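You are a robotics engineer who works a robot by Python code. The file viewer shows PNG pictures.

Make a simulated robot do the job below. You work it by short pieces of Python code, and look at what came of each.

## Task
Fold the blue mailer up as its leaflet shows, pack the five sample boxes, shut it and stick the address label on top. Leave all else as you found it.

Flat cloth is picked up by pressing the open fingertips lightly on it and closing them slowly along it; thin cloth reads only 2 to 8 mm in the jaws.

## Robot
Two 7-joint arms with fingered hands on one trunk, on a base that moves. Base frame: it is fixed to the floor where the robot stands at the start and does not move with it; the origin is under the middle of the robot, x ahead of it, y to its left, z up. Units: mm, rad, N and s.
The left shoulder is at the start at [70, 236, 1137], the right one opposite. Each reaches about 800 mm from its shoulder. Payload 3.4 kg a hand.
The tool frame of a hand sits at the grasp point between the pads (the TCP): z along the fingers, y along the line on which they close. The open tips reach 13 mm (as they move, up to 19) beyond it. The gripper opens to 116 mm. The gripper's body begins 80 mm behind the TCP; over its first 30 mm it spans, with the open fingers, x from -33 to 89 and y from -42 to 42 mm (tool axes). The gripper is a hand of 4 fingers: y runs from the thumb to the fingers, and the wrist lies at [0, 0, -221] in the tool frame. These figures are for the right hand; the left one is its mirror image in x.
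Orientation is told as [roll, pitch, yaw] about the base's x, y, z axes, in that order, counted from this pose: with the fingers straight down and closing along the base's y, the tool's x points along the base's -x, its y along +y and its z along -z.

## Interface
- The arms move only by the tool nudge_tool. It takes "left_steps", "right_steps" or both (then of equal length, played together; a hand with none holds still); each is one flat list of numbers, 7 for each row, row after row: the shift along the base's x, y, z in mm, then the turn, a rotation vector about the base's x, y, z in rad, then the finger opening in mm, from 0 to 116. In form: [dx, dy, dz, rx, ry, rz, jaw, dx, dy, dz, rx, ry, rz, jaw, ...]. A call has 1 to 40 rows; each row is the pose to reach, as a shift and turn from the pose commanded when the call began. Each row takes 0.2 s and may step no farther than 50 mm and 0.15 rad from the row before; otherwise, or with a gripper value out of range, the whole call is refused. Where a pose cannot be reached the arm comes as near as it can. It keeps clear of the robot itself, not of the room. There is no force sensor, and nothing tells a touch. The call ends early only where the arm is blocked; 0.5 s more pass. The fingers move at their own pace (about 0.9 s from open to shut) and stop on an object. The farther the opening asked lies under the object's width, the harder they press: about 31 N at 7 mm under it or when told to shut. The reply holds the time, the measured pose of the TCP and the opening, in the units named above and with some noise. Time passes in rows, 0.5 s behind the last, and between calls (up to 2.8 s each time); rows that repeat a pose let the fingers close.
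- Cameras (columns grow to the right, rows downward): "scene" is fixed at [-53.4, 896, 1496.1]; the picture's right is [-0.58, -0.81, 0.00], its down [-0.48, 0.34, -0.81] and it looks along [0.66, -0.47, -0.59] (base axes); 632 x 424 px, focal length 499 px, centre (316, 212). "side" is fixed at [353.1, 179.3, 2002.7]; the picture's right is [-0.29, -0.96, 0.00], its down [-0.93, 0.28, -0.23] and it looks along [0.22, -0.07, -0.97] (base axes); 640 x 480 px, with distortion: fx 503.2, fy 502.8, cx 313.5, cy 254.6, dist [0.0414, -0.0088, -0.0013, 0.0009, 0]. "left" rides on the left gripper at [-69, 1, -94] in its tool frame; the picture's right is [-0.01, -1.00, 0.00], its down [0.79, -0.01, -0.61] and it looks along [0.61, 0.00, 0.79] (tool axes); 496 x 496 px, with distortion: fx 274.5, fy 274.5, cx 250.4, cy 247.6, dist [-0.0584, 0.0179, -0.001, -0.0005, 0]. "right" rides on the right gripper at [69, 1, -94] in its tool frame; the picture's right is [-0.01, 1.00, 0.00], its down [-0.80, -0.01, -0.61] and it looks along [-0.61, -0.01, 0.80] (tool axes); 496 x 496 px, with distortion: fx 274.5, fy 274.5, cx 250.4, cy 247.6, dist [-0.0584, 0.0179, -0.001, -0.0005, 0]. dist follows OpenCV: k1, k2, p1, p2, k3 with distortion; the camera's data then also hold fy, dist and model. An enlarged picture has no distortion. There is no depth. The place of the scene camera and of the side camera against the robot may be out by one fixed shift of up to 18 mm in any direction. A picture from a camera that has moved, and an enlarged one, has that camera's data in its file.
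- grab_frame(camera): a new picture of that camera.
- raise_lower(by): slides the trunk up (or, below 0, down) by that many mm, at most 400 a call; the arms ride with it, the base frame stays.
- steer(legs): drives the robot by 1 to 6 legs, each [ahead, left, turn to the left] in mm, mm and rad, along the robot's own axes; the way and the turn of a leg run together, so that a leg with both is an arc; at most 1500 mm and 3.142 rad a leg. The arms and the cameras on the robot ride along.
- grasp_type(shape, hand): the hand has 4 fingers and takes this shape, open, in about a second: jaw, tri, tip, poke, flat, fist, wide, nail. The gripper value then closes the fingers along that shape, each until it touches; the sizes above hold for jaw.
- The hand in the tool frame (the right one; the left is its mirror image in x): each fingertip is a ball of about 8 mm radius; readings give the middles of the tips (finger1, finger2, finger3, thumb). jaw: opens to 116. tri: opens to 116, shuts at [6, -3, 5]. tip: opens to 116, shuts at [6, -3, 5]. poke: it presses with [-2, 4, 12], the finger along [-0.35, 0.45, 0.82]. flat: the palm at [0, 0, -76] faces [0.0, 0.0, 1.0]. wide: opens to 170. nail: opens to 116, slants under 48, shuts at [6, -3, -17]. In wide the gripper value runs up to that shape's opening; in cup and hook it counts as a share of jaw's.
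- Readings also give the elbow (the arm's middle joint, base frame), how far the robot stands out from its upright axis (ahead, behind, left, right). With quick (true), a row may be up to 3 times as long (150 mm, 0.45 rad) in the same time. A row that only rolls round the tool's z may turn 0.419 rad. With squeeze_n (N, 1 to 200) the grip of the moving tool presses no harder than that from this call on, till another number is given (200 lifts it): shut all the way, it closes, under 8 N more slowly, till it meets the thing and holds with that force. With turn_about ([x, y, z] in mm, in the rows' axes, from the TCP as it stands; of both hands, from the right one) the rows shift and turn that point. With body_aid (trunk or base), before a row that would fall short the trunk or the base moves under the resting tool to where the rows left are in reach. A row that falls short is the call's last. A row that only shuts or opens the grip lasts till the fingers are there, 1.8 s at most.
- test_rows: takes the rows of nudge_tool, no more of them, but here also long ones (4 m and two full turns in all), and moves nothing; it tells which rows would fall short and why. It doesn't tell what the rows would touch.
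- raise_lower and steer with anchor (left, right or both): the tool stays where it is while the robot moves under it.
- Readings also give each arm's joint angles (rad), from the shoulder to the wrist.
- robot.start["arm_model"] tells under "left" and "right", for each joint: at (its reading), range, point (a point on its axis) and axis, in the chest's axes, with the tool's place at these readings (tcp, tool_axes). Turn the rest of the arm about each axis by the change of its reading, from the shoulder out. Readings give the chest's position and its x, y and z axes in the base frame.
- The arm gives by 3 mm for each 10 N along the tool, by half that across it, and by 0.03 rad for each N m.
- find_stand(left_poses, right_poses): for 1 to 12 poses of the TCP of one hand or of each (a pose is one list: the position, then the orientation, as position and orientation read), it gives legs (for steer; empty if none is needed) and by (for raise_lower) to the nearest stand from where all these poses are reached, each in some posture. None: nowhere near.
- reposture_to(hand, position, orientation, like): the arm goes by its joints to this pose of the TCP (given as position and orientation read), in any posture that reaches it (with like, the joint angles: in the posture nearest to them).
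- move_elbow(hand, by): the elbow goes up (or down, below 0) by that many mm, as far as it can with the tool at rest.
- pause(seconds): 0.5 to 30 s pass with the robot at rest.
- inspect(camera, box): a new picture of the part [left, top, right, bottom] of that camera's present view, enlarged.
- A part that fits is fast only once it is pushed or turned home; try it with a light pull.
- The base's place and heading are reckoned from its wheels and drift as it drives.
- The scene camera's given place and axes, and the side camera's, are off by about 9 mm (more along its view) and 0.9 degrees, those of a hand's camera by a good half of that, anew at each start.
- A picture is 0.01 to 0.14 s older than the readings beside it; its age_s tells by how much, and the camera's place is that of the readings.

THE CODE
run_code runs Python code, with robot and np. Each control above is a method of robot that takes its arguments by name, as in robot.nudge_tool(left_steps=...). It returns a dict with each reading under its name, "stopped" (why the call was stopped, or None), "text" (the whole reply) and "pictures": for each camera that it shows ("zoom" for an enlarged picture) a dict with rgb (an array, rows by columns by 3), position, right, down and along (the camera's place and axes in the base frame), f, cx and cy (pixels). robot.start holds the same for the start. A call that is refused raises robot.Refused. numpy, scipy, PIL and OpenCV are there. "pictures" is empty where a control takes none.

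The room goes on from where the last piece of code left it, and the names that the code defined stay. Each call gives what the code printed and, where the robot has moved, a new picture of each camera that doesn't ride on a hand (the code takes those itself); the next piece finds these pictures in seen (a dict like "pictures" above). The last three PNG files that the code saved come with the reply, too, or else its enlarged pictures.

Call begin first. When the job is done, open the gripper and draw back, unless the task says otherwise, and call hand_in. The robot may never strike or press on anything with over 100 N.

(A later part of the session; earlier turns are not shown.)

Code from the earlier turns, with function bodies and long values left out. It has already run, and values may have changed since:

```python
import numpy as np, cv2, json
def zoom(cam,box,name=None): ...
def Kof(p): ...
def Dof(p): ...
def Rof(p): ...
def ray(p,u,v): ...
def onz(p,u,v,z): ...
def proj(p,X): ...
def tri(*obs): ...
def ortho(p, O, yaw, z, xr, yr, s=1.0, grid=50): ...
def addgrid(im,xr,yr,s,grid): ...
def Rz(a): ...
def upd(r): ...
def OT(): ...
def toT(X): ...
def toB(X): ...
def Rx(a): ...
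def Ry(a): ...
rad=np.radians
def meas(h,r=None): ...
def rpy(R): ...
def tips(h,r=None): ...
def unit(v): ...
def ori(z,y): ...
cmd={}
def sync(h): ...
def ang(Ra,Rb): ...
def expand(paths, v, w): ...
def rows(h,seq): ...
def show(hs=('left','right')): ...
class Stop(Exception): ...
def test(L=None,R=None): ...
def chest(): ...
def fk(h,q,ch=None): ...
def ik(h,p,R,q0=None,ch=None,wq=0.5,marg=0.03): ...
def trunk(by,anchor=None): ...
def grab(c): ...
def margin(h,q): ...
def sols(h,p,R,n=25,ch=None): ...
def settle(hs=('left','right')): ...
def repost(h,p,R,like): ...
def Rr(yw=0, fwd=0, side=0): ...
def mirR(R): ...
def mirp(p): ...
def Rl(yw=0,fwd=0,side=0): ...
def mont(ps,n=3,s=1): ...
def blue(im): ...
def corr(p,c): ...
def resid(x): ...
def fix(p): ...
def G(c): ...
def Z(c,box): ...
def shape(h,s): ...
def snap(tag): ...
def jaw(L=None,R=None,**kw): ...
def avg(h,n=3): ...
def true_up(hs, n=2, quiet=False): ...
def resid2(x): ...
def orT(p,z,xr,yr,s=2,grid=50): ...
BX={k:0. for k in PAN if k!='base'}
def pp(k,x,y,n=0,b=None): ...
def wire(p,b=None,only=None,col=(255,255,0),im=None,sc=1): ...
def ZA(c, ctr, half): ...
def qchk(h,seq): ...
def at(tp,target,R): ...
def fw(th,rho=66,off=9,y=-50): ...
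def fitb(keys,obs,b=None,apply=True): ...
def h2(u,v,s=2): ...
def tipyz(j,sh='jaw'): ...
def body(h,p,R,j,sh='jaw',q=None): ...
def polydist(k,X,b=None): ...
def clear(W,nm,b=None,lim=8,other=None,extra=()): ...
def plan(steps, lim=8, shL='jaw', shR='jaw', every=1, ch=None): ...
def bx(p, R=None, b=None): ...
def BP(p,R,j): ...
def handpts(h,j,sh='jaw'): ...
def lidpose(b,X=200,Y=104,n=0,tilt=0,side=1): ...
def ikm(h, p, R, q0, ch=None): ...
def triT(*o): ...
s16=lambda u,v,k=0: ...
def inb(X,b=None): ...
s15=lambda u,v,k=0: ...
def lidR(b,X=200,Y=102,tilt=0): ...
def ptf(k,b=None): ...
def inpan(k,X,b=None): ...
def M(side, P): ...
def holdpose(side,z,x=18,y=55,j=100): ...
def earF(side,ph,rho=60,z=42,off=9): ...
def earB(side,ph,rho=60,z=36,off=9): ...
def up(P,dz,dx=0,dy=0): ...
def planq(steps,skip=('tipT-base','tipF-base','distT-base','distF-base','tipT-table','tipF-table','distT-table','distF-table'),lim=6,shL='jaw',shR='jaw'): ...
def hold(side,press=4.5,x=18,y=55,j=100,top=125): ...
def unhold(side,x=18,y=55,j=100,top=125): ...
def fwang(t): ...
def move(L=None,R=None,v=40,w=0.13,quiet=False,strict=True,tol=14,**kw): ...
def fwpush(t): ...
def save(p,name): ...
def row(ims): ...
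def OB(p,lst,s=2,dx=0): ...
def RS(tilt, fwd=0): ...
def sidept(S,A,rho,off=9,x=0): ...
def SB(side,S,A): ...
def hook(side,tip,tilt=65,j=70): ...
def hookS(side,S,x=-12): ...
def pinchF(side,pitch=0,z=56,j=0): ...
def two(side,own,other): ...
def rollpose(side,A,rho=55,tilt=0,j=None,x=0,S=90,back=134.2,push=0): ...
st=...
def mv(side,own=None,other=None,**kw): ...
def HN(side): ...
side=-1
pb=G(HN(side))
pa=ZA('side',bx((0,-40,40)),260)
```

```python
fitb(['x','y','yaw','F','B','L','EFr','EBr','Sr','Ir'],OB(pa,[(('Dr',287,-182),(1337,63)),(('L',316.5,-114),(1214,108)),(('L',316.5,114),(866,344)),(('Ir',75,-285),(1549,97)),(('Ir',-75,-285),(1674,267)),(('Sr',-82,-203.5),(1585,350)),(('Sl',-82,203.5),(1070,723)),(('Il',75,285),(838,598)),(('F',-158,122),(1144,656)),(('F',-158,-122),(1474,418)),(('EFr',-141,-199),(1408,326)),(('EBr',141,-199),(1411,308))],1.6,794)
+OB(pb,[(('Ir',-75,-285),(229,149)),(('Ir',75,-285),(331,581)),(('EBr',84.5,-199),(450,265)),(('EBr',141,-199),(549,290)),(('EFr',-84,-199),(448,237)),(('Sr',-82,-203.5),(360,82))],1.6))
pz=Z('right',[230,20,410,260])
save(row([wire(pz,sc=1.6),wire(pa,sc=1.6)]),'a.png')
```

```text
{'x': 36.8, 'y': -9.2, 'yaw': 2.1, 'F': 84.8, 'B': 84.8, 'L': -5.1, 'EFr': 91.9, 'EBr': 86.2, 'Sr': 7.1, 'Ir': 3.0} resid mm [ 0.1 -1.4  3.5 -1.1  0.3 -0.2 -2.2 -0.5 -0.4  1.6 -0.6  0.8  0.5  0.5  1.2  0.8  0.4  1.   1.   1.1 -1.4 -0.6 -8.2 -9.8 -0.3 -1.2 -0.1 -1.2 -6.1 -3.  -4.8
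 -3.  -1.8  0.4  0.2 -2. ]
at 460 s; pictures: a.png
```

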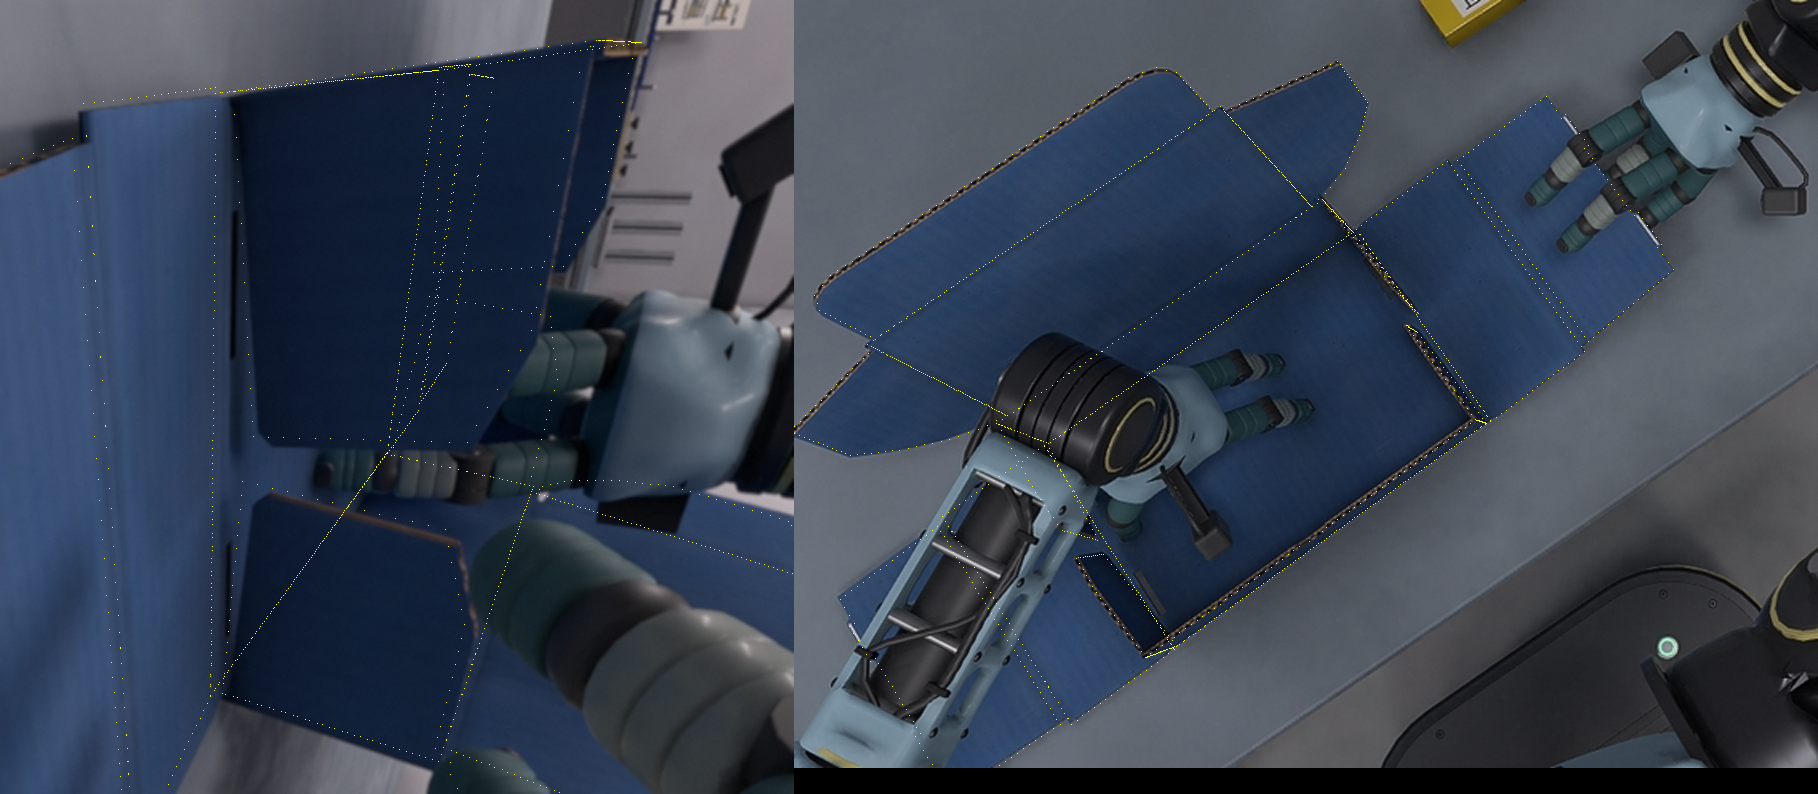

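```python
fitb(['F','B','L','EFr','EBr'],OB(pa,[(('Dr',287,-182),(1337,63)),(('L',316.5,-114),(1214,108)),(('L',316.5,114),(866,344)),(('F',-158,122),(1144,656)),(('F',-158,-122),(1474,418)),(('EFr',-141,-199),(1408,326))],1.6,794)
+OB(pz,[(('EBr',84.5,-199),(256,494)),(('EBr',141,-199),(461,545)),(('EFr',-84,-199),(260,446)),(('EFr',-141,-199),(477,450)),(('EBr',156.5,-122),(445,760))],1.6))
pa=ZA('side',bx((20,-120,40)),110)
save(row([wire(pz,sc=1.6),wire(pa,sc=1.6)]),'a.png')
```

```text
{'F': 84.4, 'B': 82.3, 'L': -1.3, 'EFr': 90.9, 'EBr': 84.9} resid mm [-0.2 -1.8  3.5 -1.   0.3  0.   0.8  1.5  1.3  1.4 -0.2 -1.2 -1.3 -2.1 -2.2  0.  -1.9 -2.4 -2.4 -2.2 -5.3  2.3]
at 460 s; pictures: a.png
```

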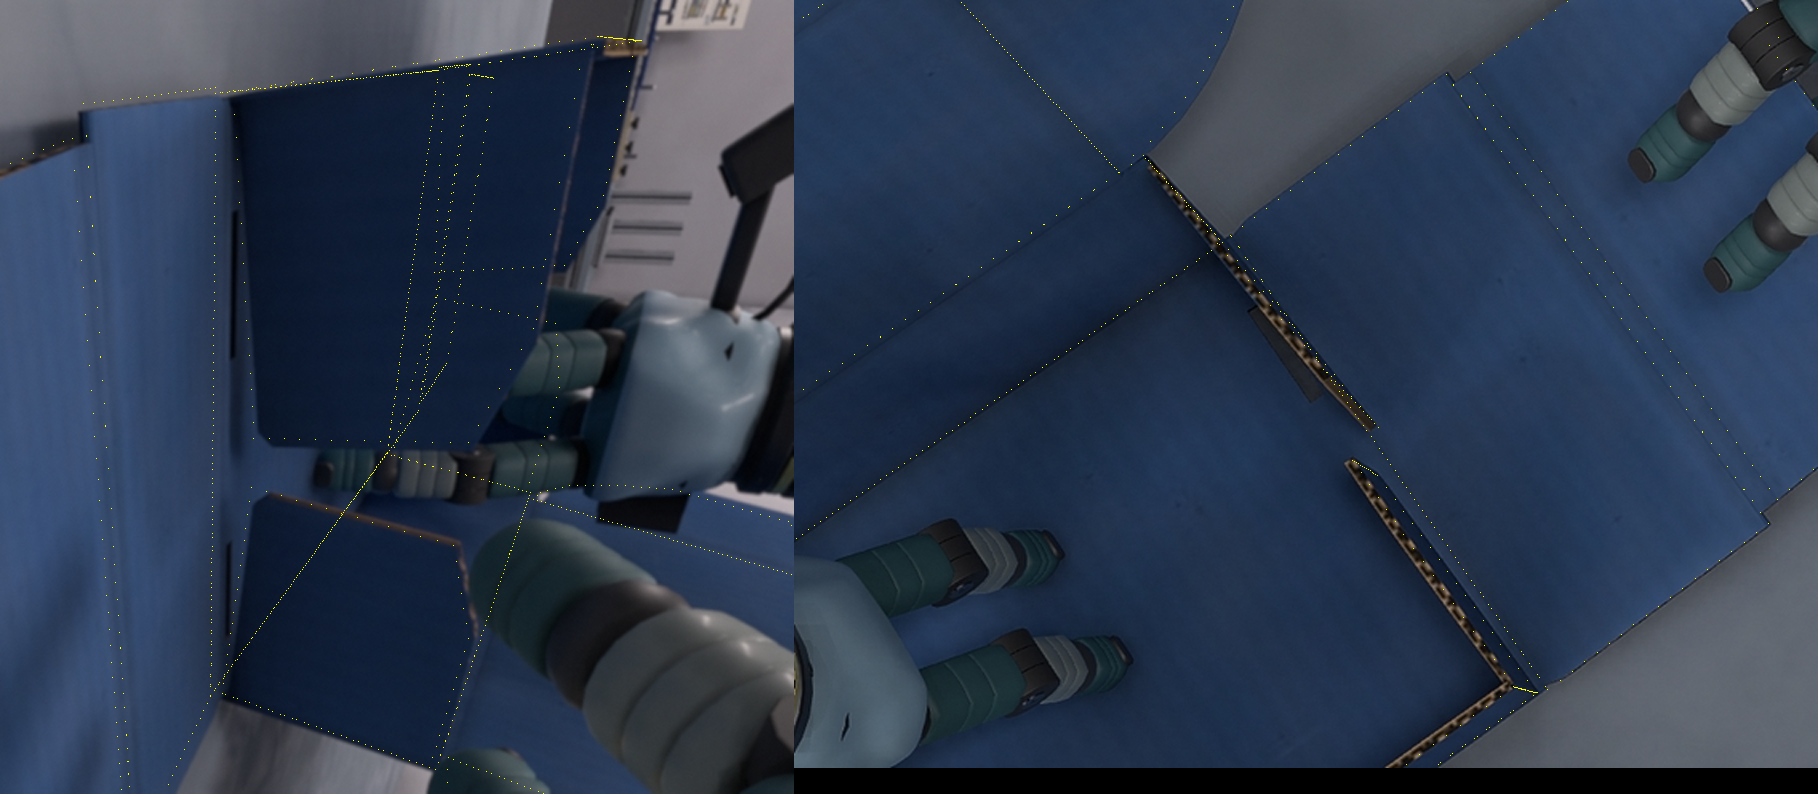

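```python
BX.update(x=38,y=-9,yaw=2.0)
mv(side,[hookS(side,S) for S in (9,13,18,24,30,36,42,48,54,60,66,72,78,83,87)],v=20); print(inb(tips(HN(side))))
BX.update(SB(side,87,34))
pb=G(HN(side)); pa=ZA('side',bx((20,-100,40)),170); pl=G(HN(-side))
save(row([wire(pb,sc=1.6),wire(pa,sc=1.6)]),'a.png')
```

```text
right p [ 25.4 -88.4 181.6] err [-3.3  0.3  2.7] rot [ 0.3 -0.  -0.2] w 70.4 q [ 0.83  1.08 -1.25  1.99  1.88 -0.82 -1.09] elb [-178. -471.  387.]
[[ -34.134  -47.376  211.987]
 [   3.261  -48.622  211.497]
 [   3.399 -102.704  144.621]
 [ -34.304 -103.288  144.941]]
at 464 s; pictures: scene, side, a.png
```

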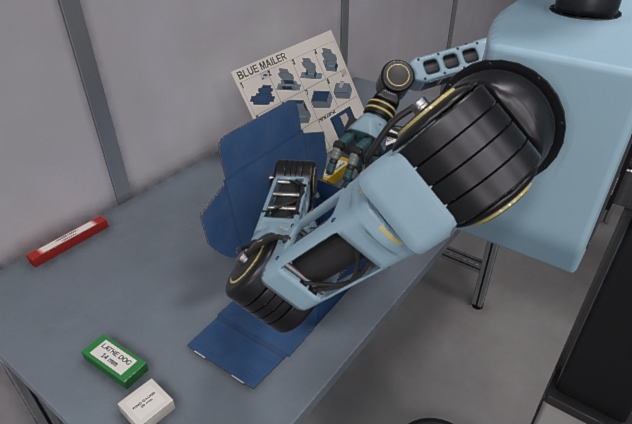

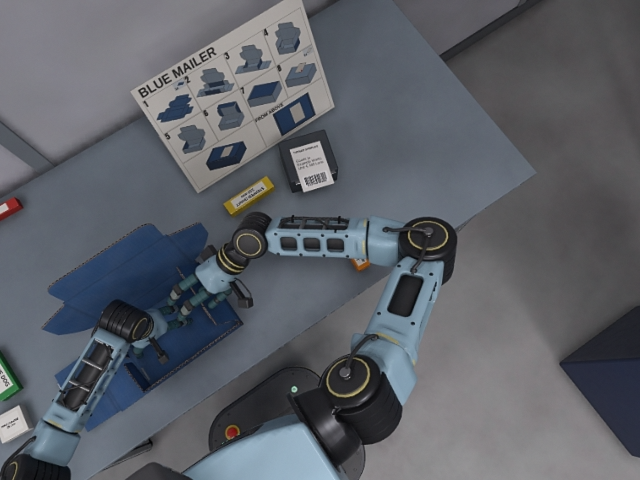

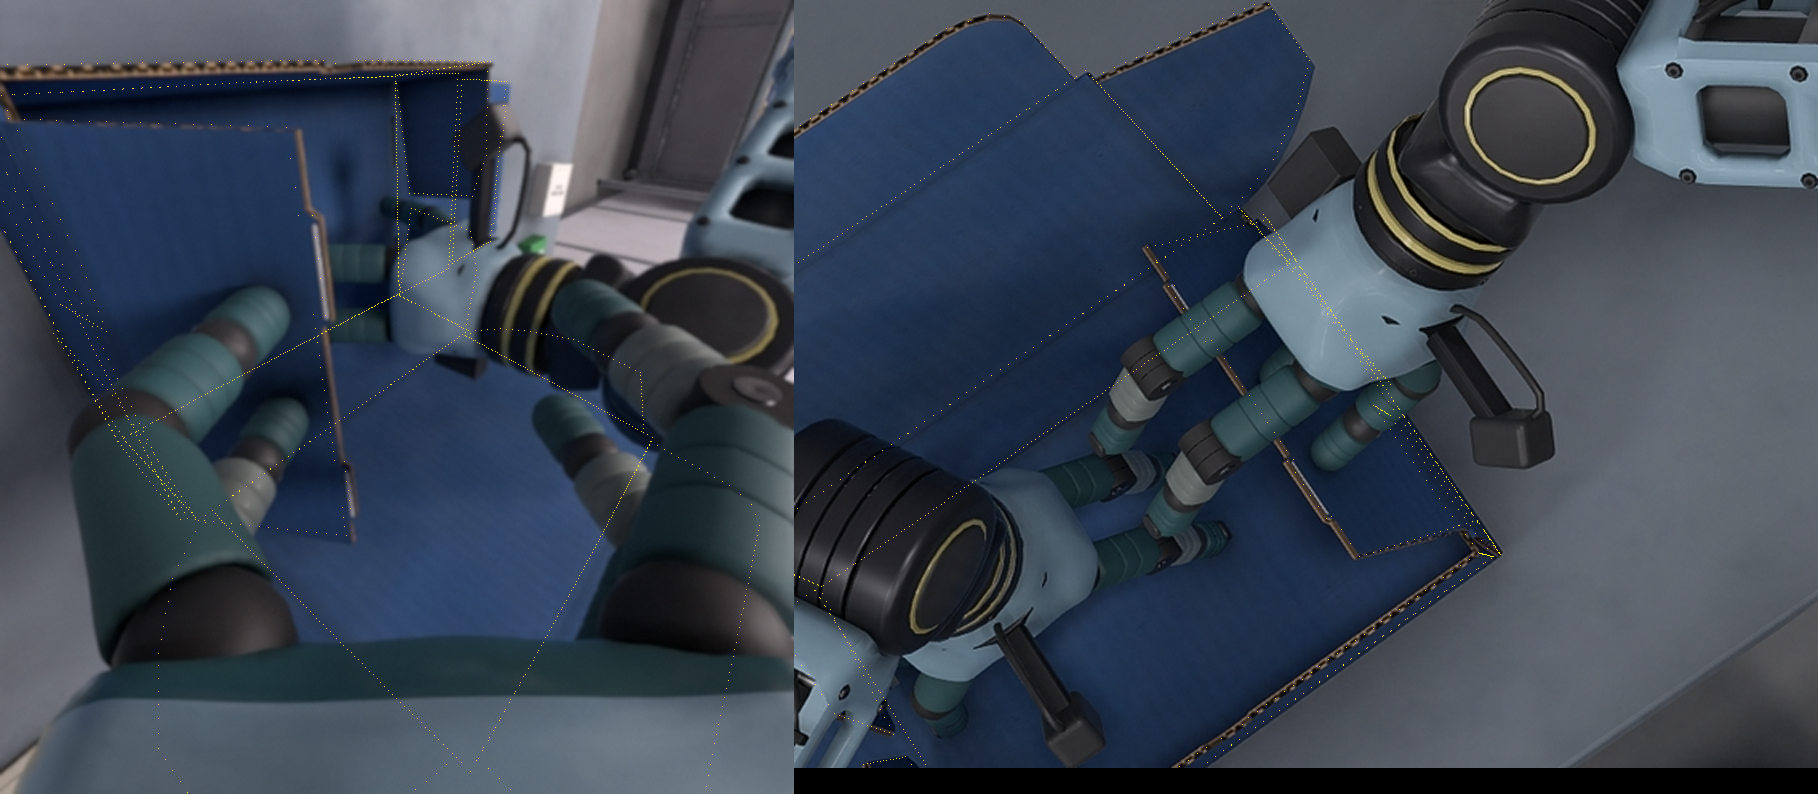

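```python
mv(side,[hook(side,sidept(S,A,62,x=-12),tl) for S,A,tl in ((80,28,52),(70,18,54),(60,10,56),(50,3,58),(40,0,60),(36,0,60))],v=25,quiet=True)
BX.update(SB(side,47,1)); pb=G(HN(side))
st=[(*two(side,hook(side,(-5,320,75),55),None),{}),(*two(side,rollpose(side,0,100,50,70,S=28),None),{}),(*two(side,rollpose(side,0,62,50,70,S=30),None),{}),(*two(side,rollpose(side,0,62,50,70,S=42),None),{})]
planq(st); print([inb(s[0 if side>0 else 1][0]).round(0) for s in st])
save(wire(pb,sc=1.6),'a.png')
```

```text
0 r  e0 m0.59 q7 -1.9 {}
1 r  e0 m0.70 q7 -2.0 {}
2 r  e0 m0.72 q7 -2.0 {}
3 r  e0 m0.72 q7 -1.9 {}
[array([  -5., -299.,  113.]), array([   0., -323.,   50.]), array([  -0., -288.,   37.]), array([  -0., -271.,   62.])]
at 467 s; pictures: scene, side, a.png
```

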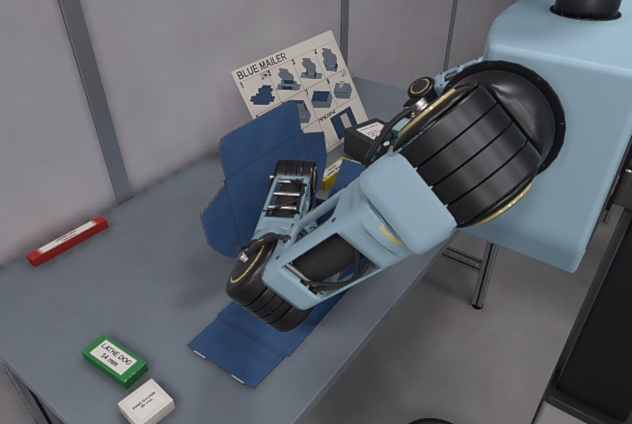

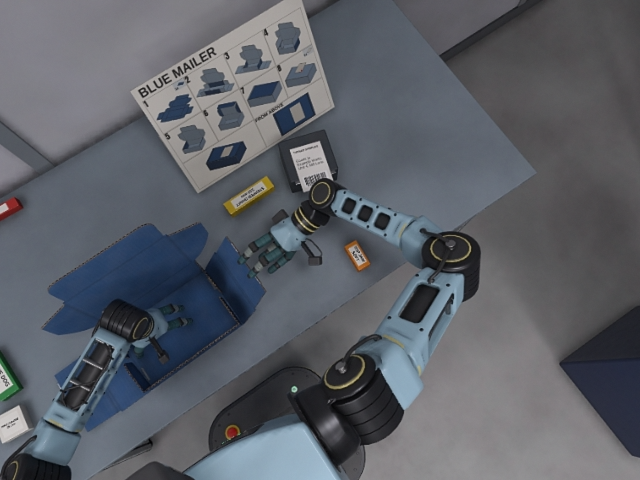

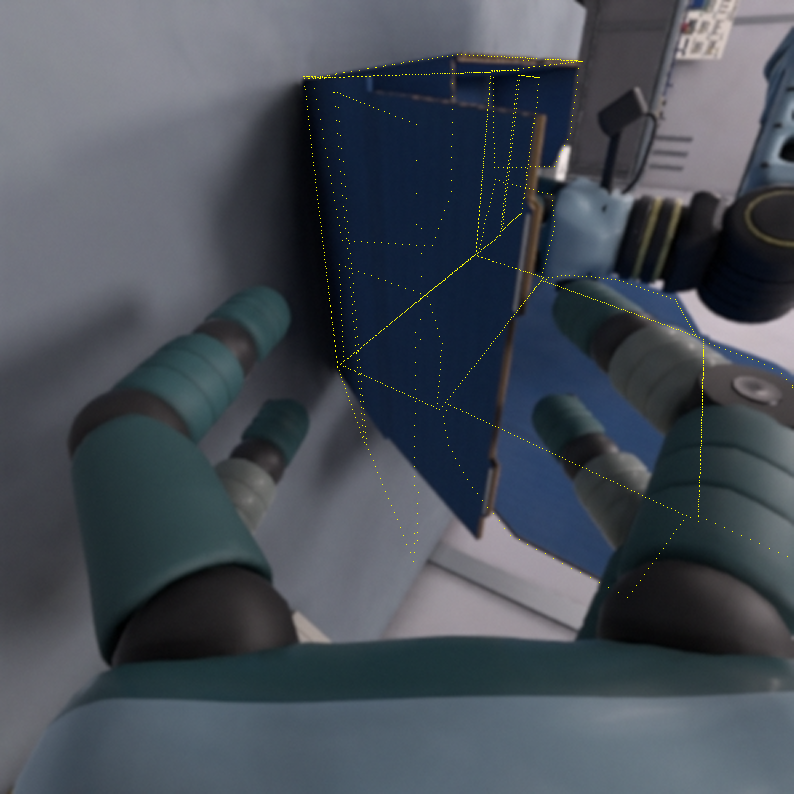

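```python
mv(side,[hook(side,(-5,315,75),55),rollpose(side,0,98,50,70,S=43),rollpose(side,0,62,50,70,S=45)],v=25,quiet=True); true_up(HN(side),1)
seq=[rollpose(side,A,rho,tl,j,S=S) for S,A,rho,tl,j in ((50,4,61,47,70),(56,8,60,45,70),(62,13,60,42,70),(68,18,59,39,70),(74,23,58,36,70),(80,28,58,33,70),(86,33,57,30,70),(90,40,56,27,70),(90,50,55,24,70),(90,60,55,22,70),(90,70,55,21,67),(90,80,55,20,63),(90,88,55,18,59),(90,95,55,16,None),(90,103,55,13,None),(90,110,55,10,None))]
mv(side,seq,v=20,squeeze_n=25); print(inb(tips(HN(side))))
BX.update(SB(side,90,110))
pb=G(HN(side)); pa=ZA('side',bx((20,-100,40)),150)
save(row([wire(pb,sc=1.6),wire(pa,sc=1.6)]),'a.png')
```

```text
right p [  46.7 -275.8   67.8] err [-0.6 -0.8 -0.5] rot [-0.3 -0.1 -0.4] w 70.4 q [ 0.6   1.12 -1.13  1.36  2.26 -1.09 -1.88] elb [-204. -476.  371.]
STOPPED: stopped in row 17 (right hand): the arm was blocked; the commanded pose is now the measured one 21.719595261393188
time: 473.9
left_position: [572.1, 505.2, 813.9]
left_orientation: [0.001, 0.005, -2.818]
left_width: 115.3
left_shape: jaw
left_fingertips: [[-19.5, 65.8, 4.5], [19.2, 66.4, 4.7], [18.3, -64.5, 4.7], [-18.9, -65.7, 5.2]]
left_joint angles: [0.679, 0.284, -1.211, 1.449, 0.724, -1.494, -0.515]
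left_e ... , y, heading: [183.8, 342.4, 0.304]
stands out: [467.0, 263.0, 358.0, 460.0]
chest position: [182.9, 342.8, 1283.3]
chest axes: [[0.9546, 0.298, -0.0002], [-0.298, 0.9546, 0.0005], [0.0003, -0.0004, 1.0]]
stopped in row 17 (right hand): the arm was blocked; the commanded pose is now the measured one
right p [  44.9 -109.5   92.4] err [ 3.4 -0.  21.5] rot [-2.4 -2.1 -0.3] w 61.7 q [ 1.02  0.73 -1.49  1.88  1.12 -1.29 -0.44] elb [-104. -406.  370.]
Traceback (most recent call last):
  File "code69", line 4, in <module>
    mv(side,seq,v=20,squeeze_n=25); print(inb(tips(HN(side))))
    ~~^^^^^^^^^^^^^^^^^^^^^^^^^^^^
  File "code63", line 4, in mv
    L,R=two(side,own,other); return move(L=L,R=R,**kw)
                                    ~~~~^^^^^^^^^^^^^^
  File "code53", line 22, in move
    if strict: raise Stop(r['stopped'])
               ^^^^^^^^^^^^^^^^^^^^^^^^
Stop: stopped in row 17 (right hand): the arm was blocked; the commanded pose is now the measured one
at 474 s; pictures: scene, side
```

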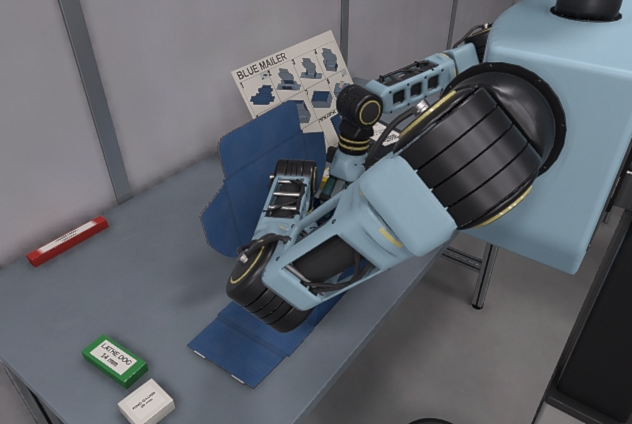

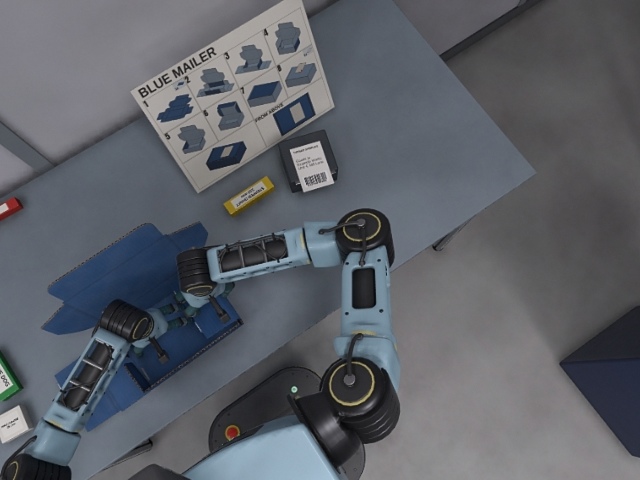

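```python
upd(robot.pause(seconds=0.5)); show(); print(inb(tips('right')))
BX.update(SB(side,90,95))
pb=G('right'); pa=ZA('side',bx((0,-100,60)),130); pl=G('left'); pcn=ZA('scene',bx((0,-100,90)),130)
save(row([wire(pb,sc=1.6),wire(pa,sc=1.6)]),'a.png'); save(row([mont([pl],1,1.6),mont([pcn],1,1.6)]),'b.png')
```

```text
left p [57.6 30.  13.4] err [ 3.7 -0.7  4.9] rot [ 0.2 -0.5  0. ] w 114.5 q [ 0.68  0.29 -1.21  1.45  0.72 -1.49 -0.52] elb [-115.  278.  281.]
right p [  45.5 -111.    90.8] err [ 0.7 -1.5 -1.6] rot [0.6 0.2 0.1] w 31.8 q [ 1.02  0.73 -1.49  1.87  1.13 -1.28 -0.46] elb [-103. -405.  366.]
[[ -14.788  -94.906   93.552]
 [  23.498  -94.309   94.679]
 [  23.382 -127.81    82.408]
 [ -15.307 -121.689   85.159]]
at 475 s; pictures: scene, side, a.png, b.png
```

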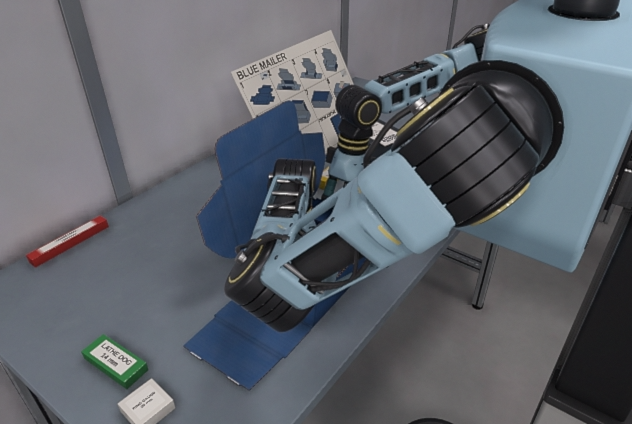

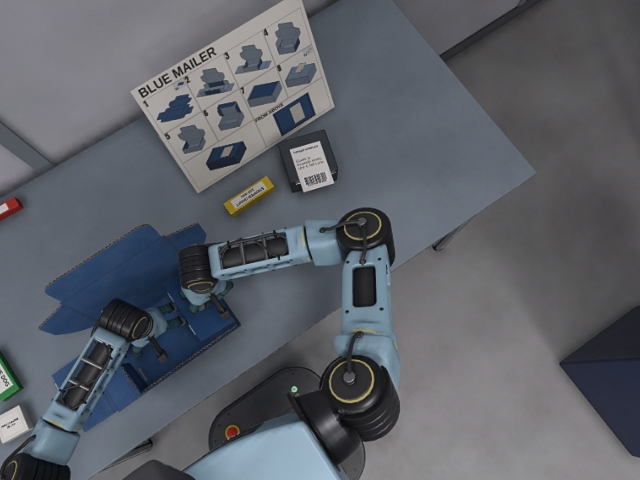

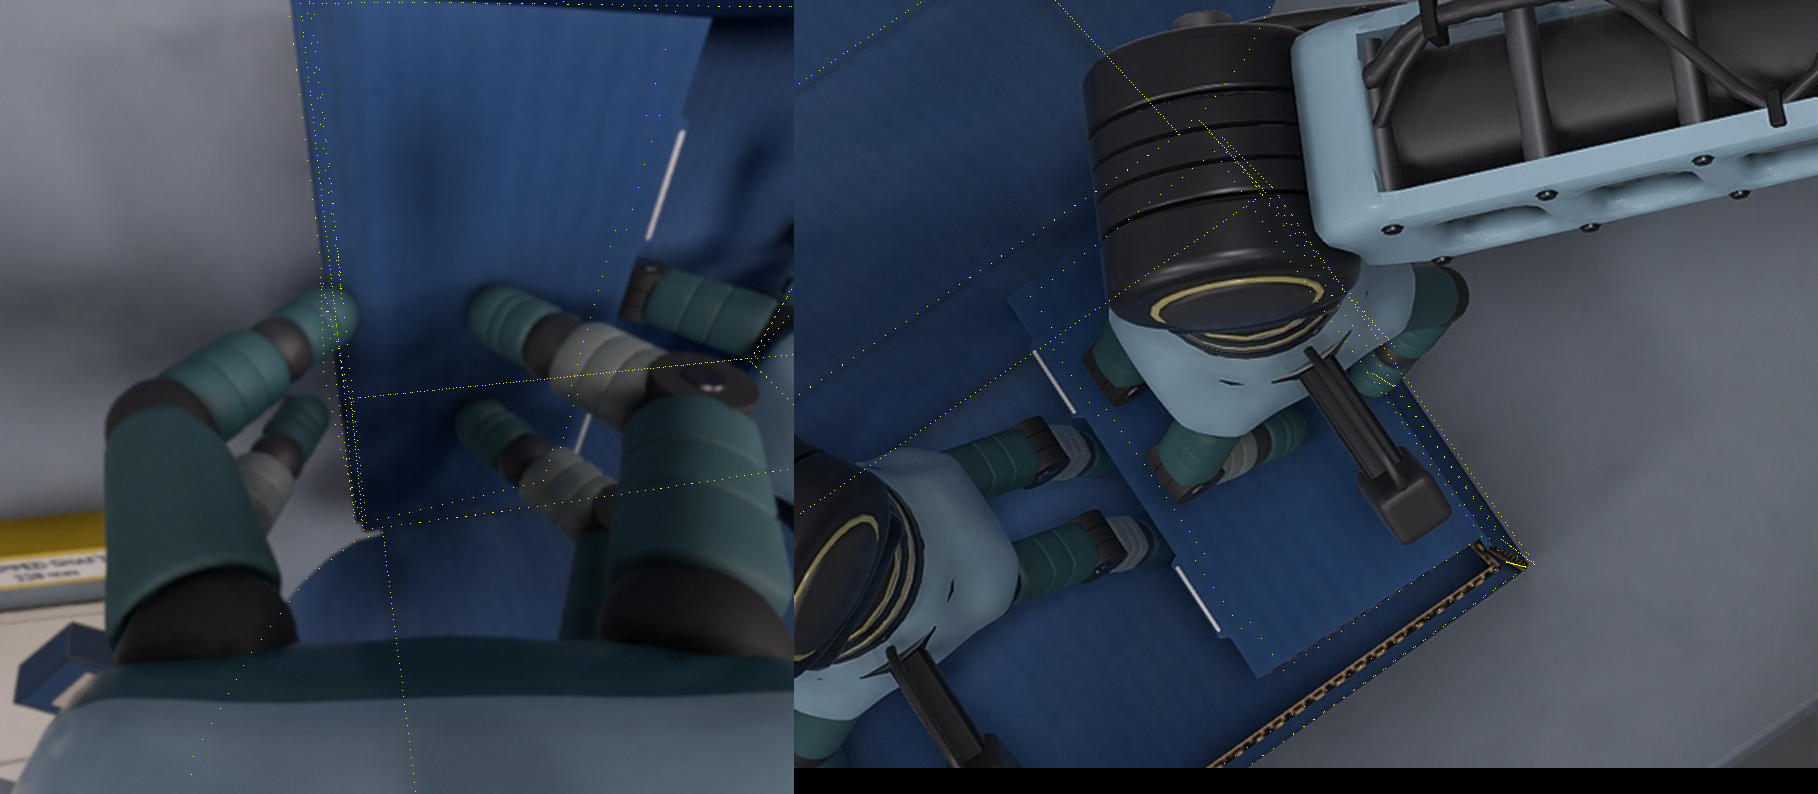

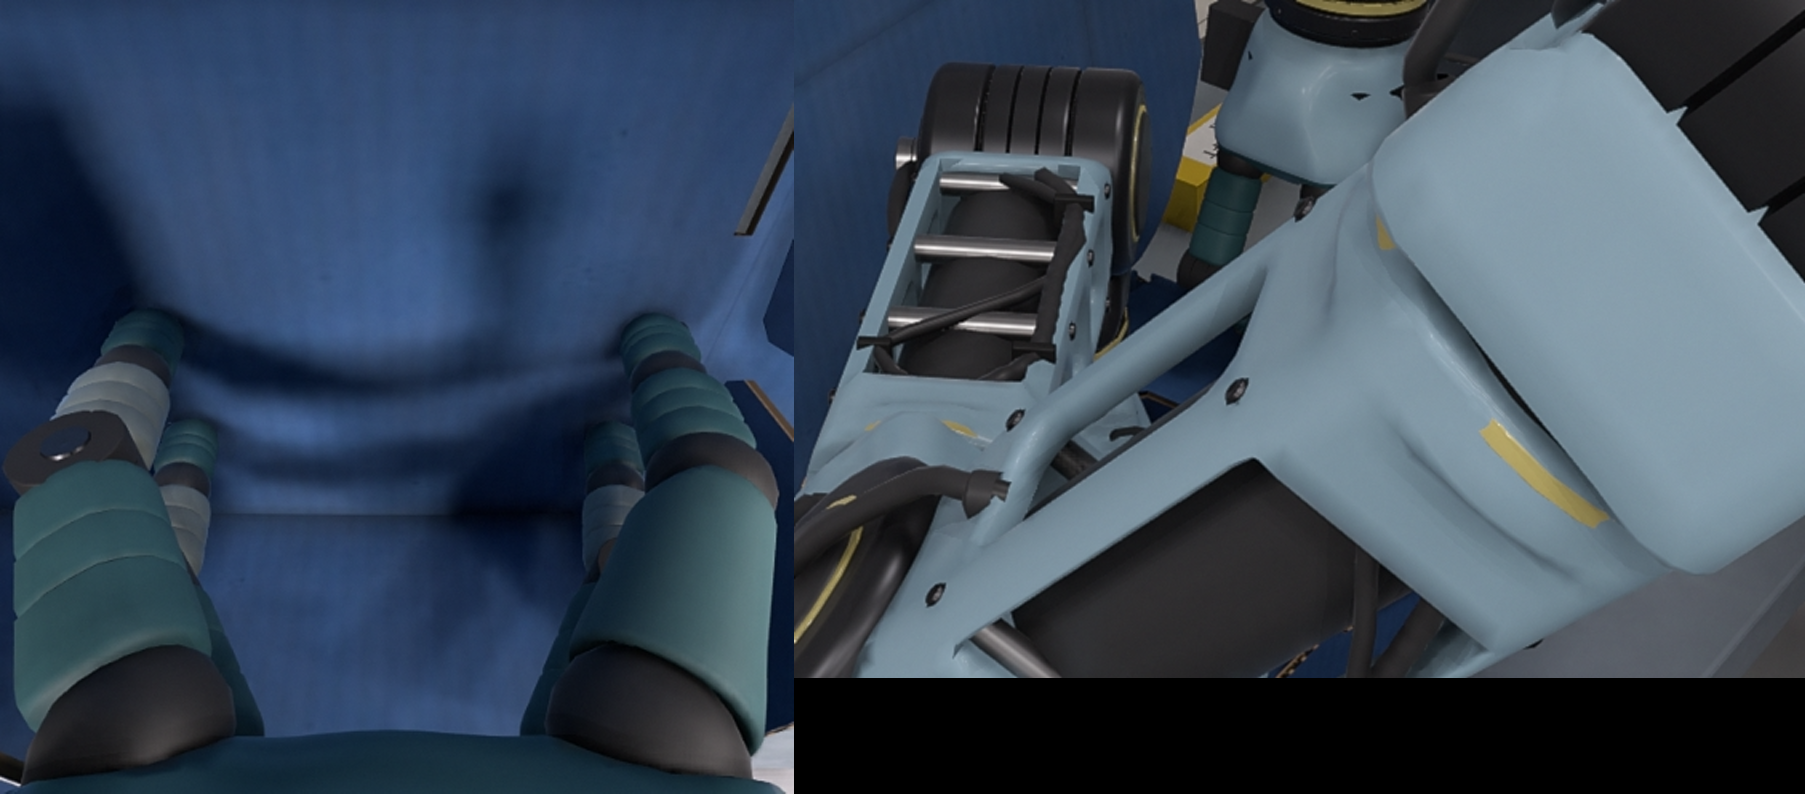

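```python
sync('right'); p,R,_=cmd['right']
move(R=[(p+[0,0,5],R,50),(p+[0,0,7],R,70),(p+[0,0,7],R,90),(p+[0,0,7],R,90)],squeeze_n=2); print(inb(tips('right')))
pb=G('right'); pa=ZA('side',bx((20,0,60)),260)
save(mont([pb],1,1.6),'a.png'); save(mont([pa],1,2),'b.png')
```

```text
right p [  44.2 -109.6   94.7] err [-1.3  1.4 -3.1] rot [ 0.7 -0.2 -0. ] w 89.4 q [ 1.02  0.74 -1.48  1.9   1.13 -1.28 -0.45] elb [-106. -407.  367.]
[[ -15.98   -48.287   96.909]
 [  21.782  -47.62    98.765]
 [  21.756 -151.494   84.063]
 [ -16.362 -152.766   80.885]]
at 479 s; pictures: scene, side, a.png, b.png
```

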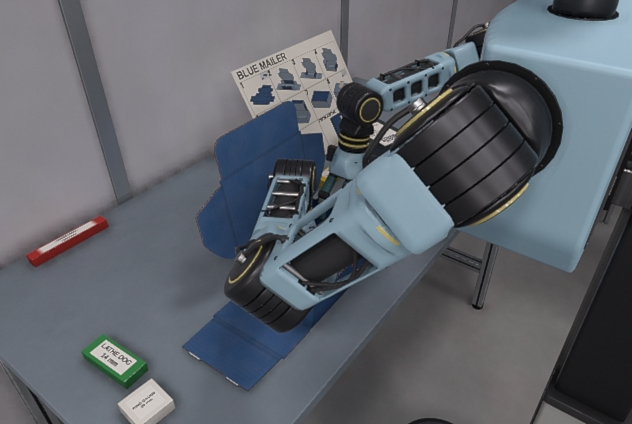

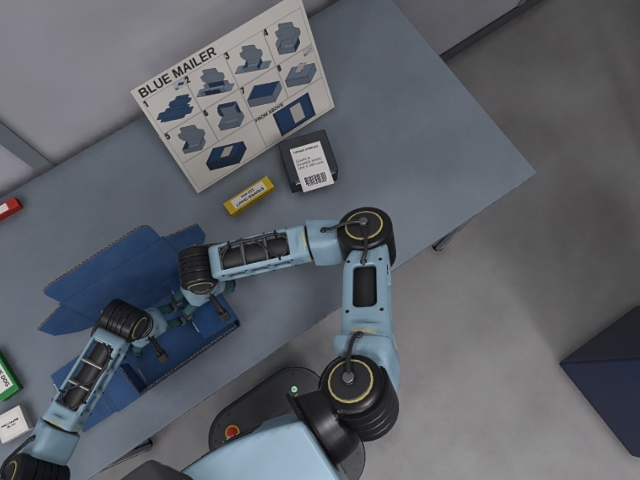

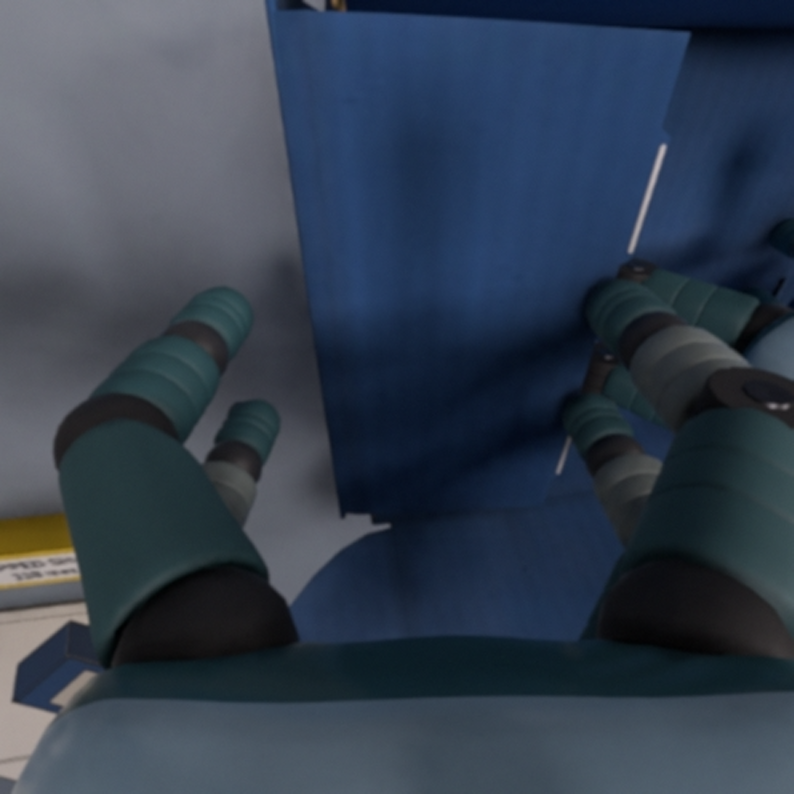

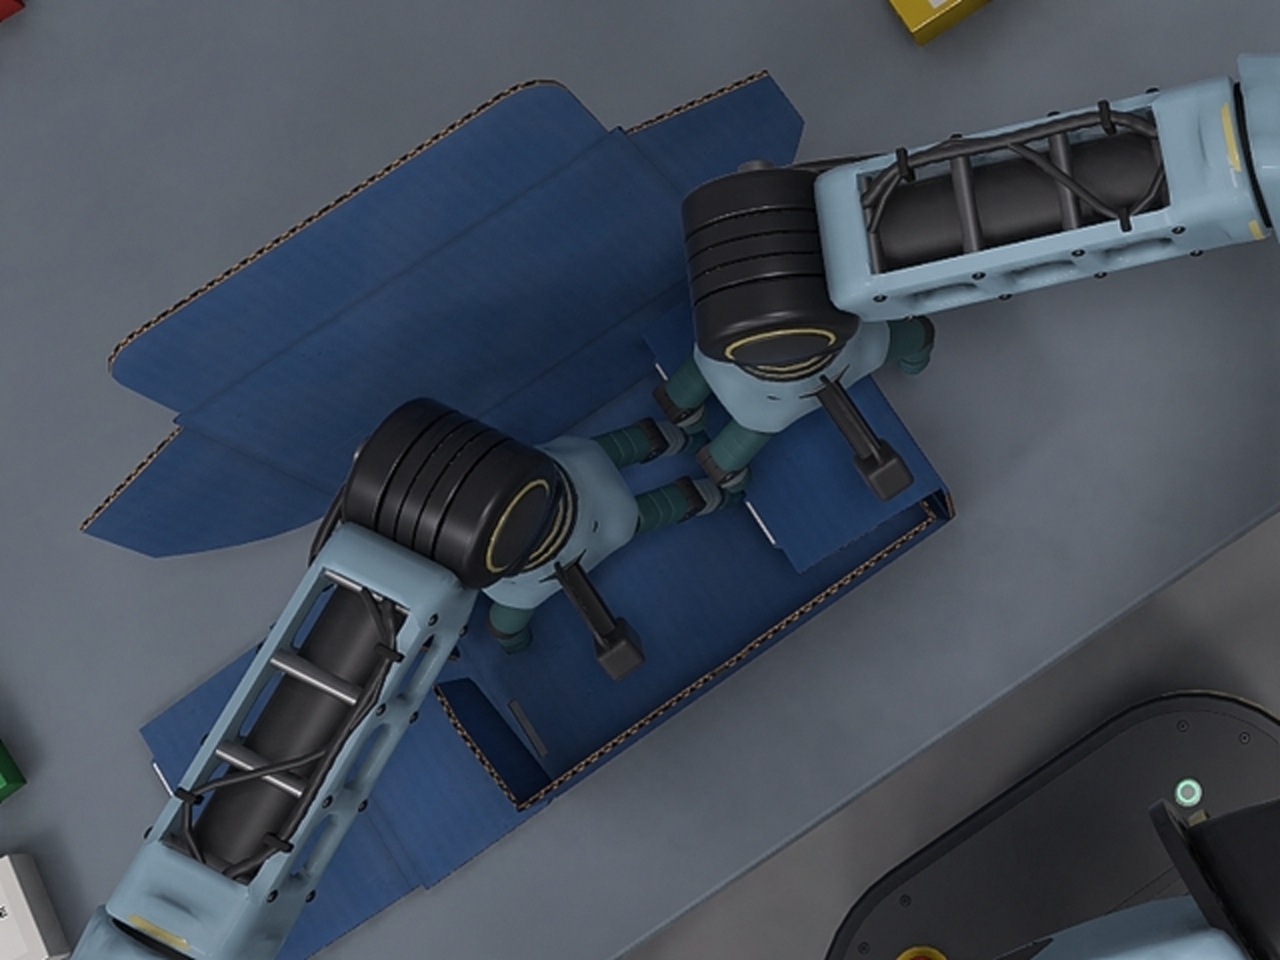

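```python
fitb(['x','y','yaw','F','B','Sr','Ir'],OB(pa,[(('Dr',287,-182),(766,72)),(('Dl',287,182),(81,528)),(('Il',75,285),(140,727)),(('Sl',-82,203.5),(426,889)),(('F',-158,122),(521,809)),(('F',-158,-122),(932,516)),(('Sr',-82,-203.5),(945,490)),(('Ir',-75,-285),(801,573)),(('Ir',75,-285),(643,338)),(('base',-43,119.5),(529,728))])
+OB(pb,[(('Ir',-75,-285),(689,33)),(('Sr',82,-203.5),(343,517)),(('Rr',-78,-203.5),(277,10))],1.6))
print(inb(tips('right')),inpan('Ir',tips('right')))
save(row([wire(pb,sc=1.6),wire(pa,sc=1.6)]),'a.png')
```

```text
{'x': 41.0, 'y': -1.8, 'yaw': 1.6, 'F': 83.5, 'B': 83.6, 'Sr': 84.7, 'Ir': 41.3} resid mm [ 0.5 -0.3 -0.5  0.1  0.5  1.5  0.3 -1.1 -0.6 -0.2  1.3 -0.3 -1.2  0.4 -1.2 -1.1 -2.4 -4.4 -1.5 -0.5 -2.4 -2.6  1.5 -2.   0.3 -1.7]
[[ -18.842  -55.511   96.909]
 [  18.914  -54.58    98.765]
 [  19.613 -158.452   84.063]
 [ -18.495 -159.99    80.885]] [[ -18.842 -282.908   -7.573]
 [  18.914 -283.985   -9.348]
 [  19.613 -179.269   -3.024]
 [ -18.495 -177.481    0.02 ]]
at 479 s; pictures: a.png
```

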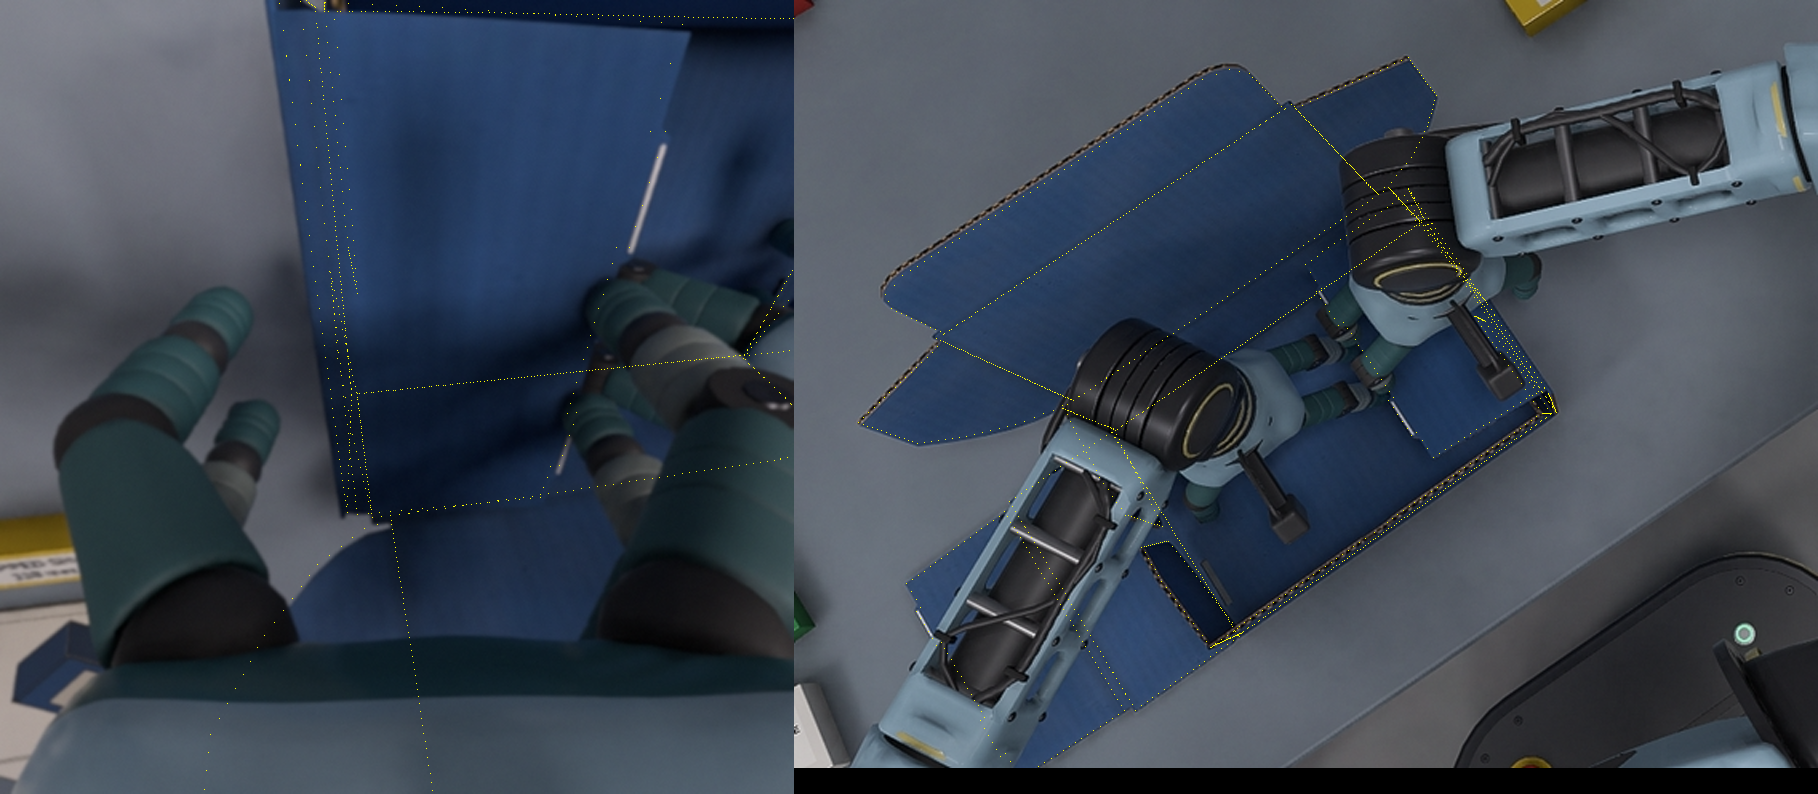

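```python
sync('right')
mv(side,[rollpose(side,A,rho,tl,90,S=S) for S,A,rho,tl in ((84,80,70,14),(82,68,67,17),(78,55,65,22),(72,42,64,28),(65,30,63,34),(57,18,62,40),(50,8,62,44),(44,0,62,46))],v=20,quiet=True)
mv(side,None,[(cmd[HN(-side)][0]+[0,0,14],None,None),holdpose(-side,24,10,42,116)],quiet=True); true_up(HN(-side),1,True)
mv(side,None,[holdpose(-side,17,10,42,116),holdpose(-side,7.5,10,42,116)],v=6); print(inb(tips(HN(-side))))
true_up(HN(side),1)
BX.update(SB(side,55,25)); pb=G('right'); pa=ZA('side',bx((20,-60,60)),200)
save(row([wire(pb,sc=1.6),wire(pa,sc=1.6)]),'a.png')
```

```text
left p [51.8 40.2 13.1] err [ 2.  -0.2  5.6] rot [-0.1 -0.1  0.5] w 115.4 q [ 0.66  0.32 -1.2   1.49  0.73 -1.49 -0.5 ] elb [-121.  289.  280.]
[[ -6.29  -24.845   8.714]
 [ 31.217 -25.434   8.253]
 [ 30.394 109.266   8.984]
 [ -7.704 108.749   9.347]]
right p [  48.6 -279.1   61.4] err [-0.1 -0.6 -0. ] rot [-0.  -0.  -0.3] w 89.4 q [ 0.66  1.14 -1.23  1.4   2.22 -1.03 -1.83] elb [-203. -478.  378.]
at 487 s; pictures: scene, side, a.png
```

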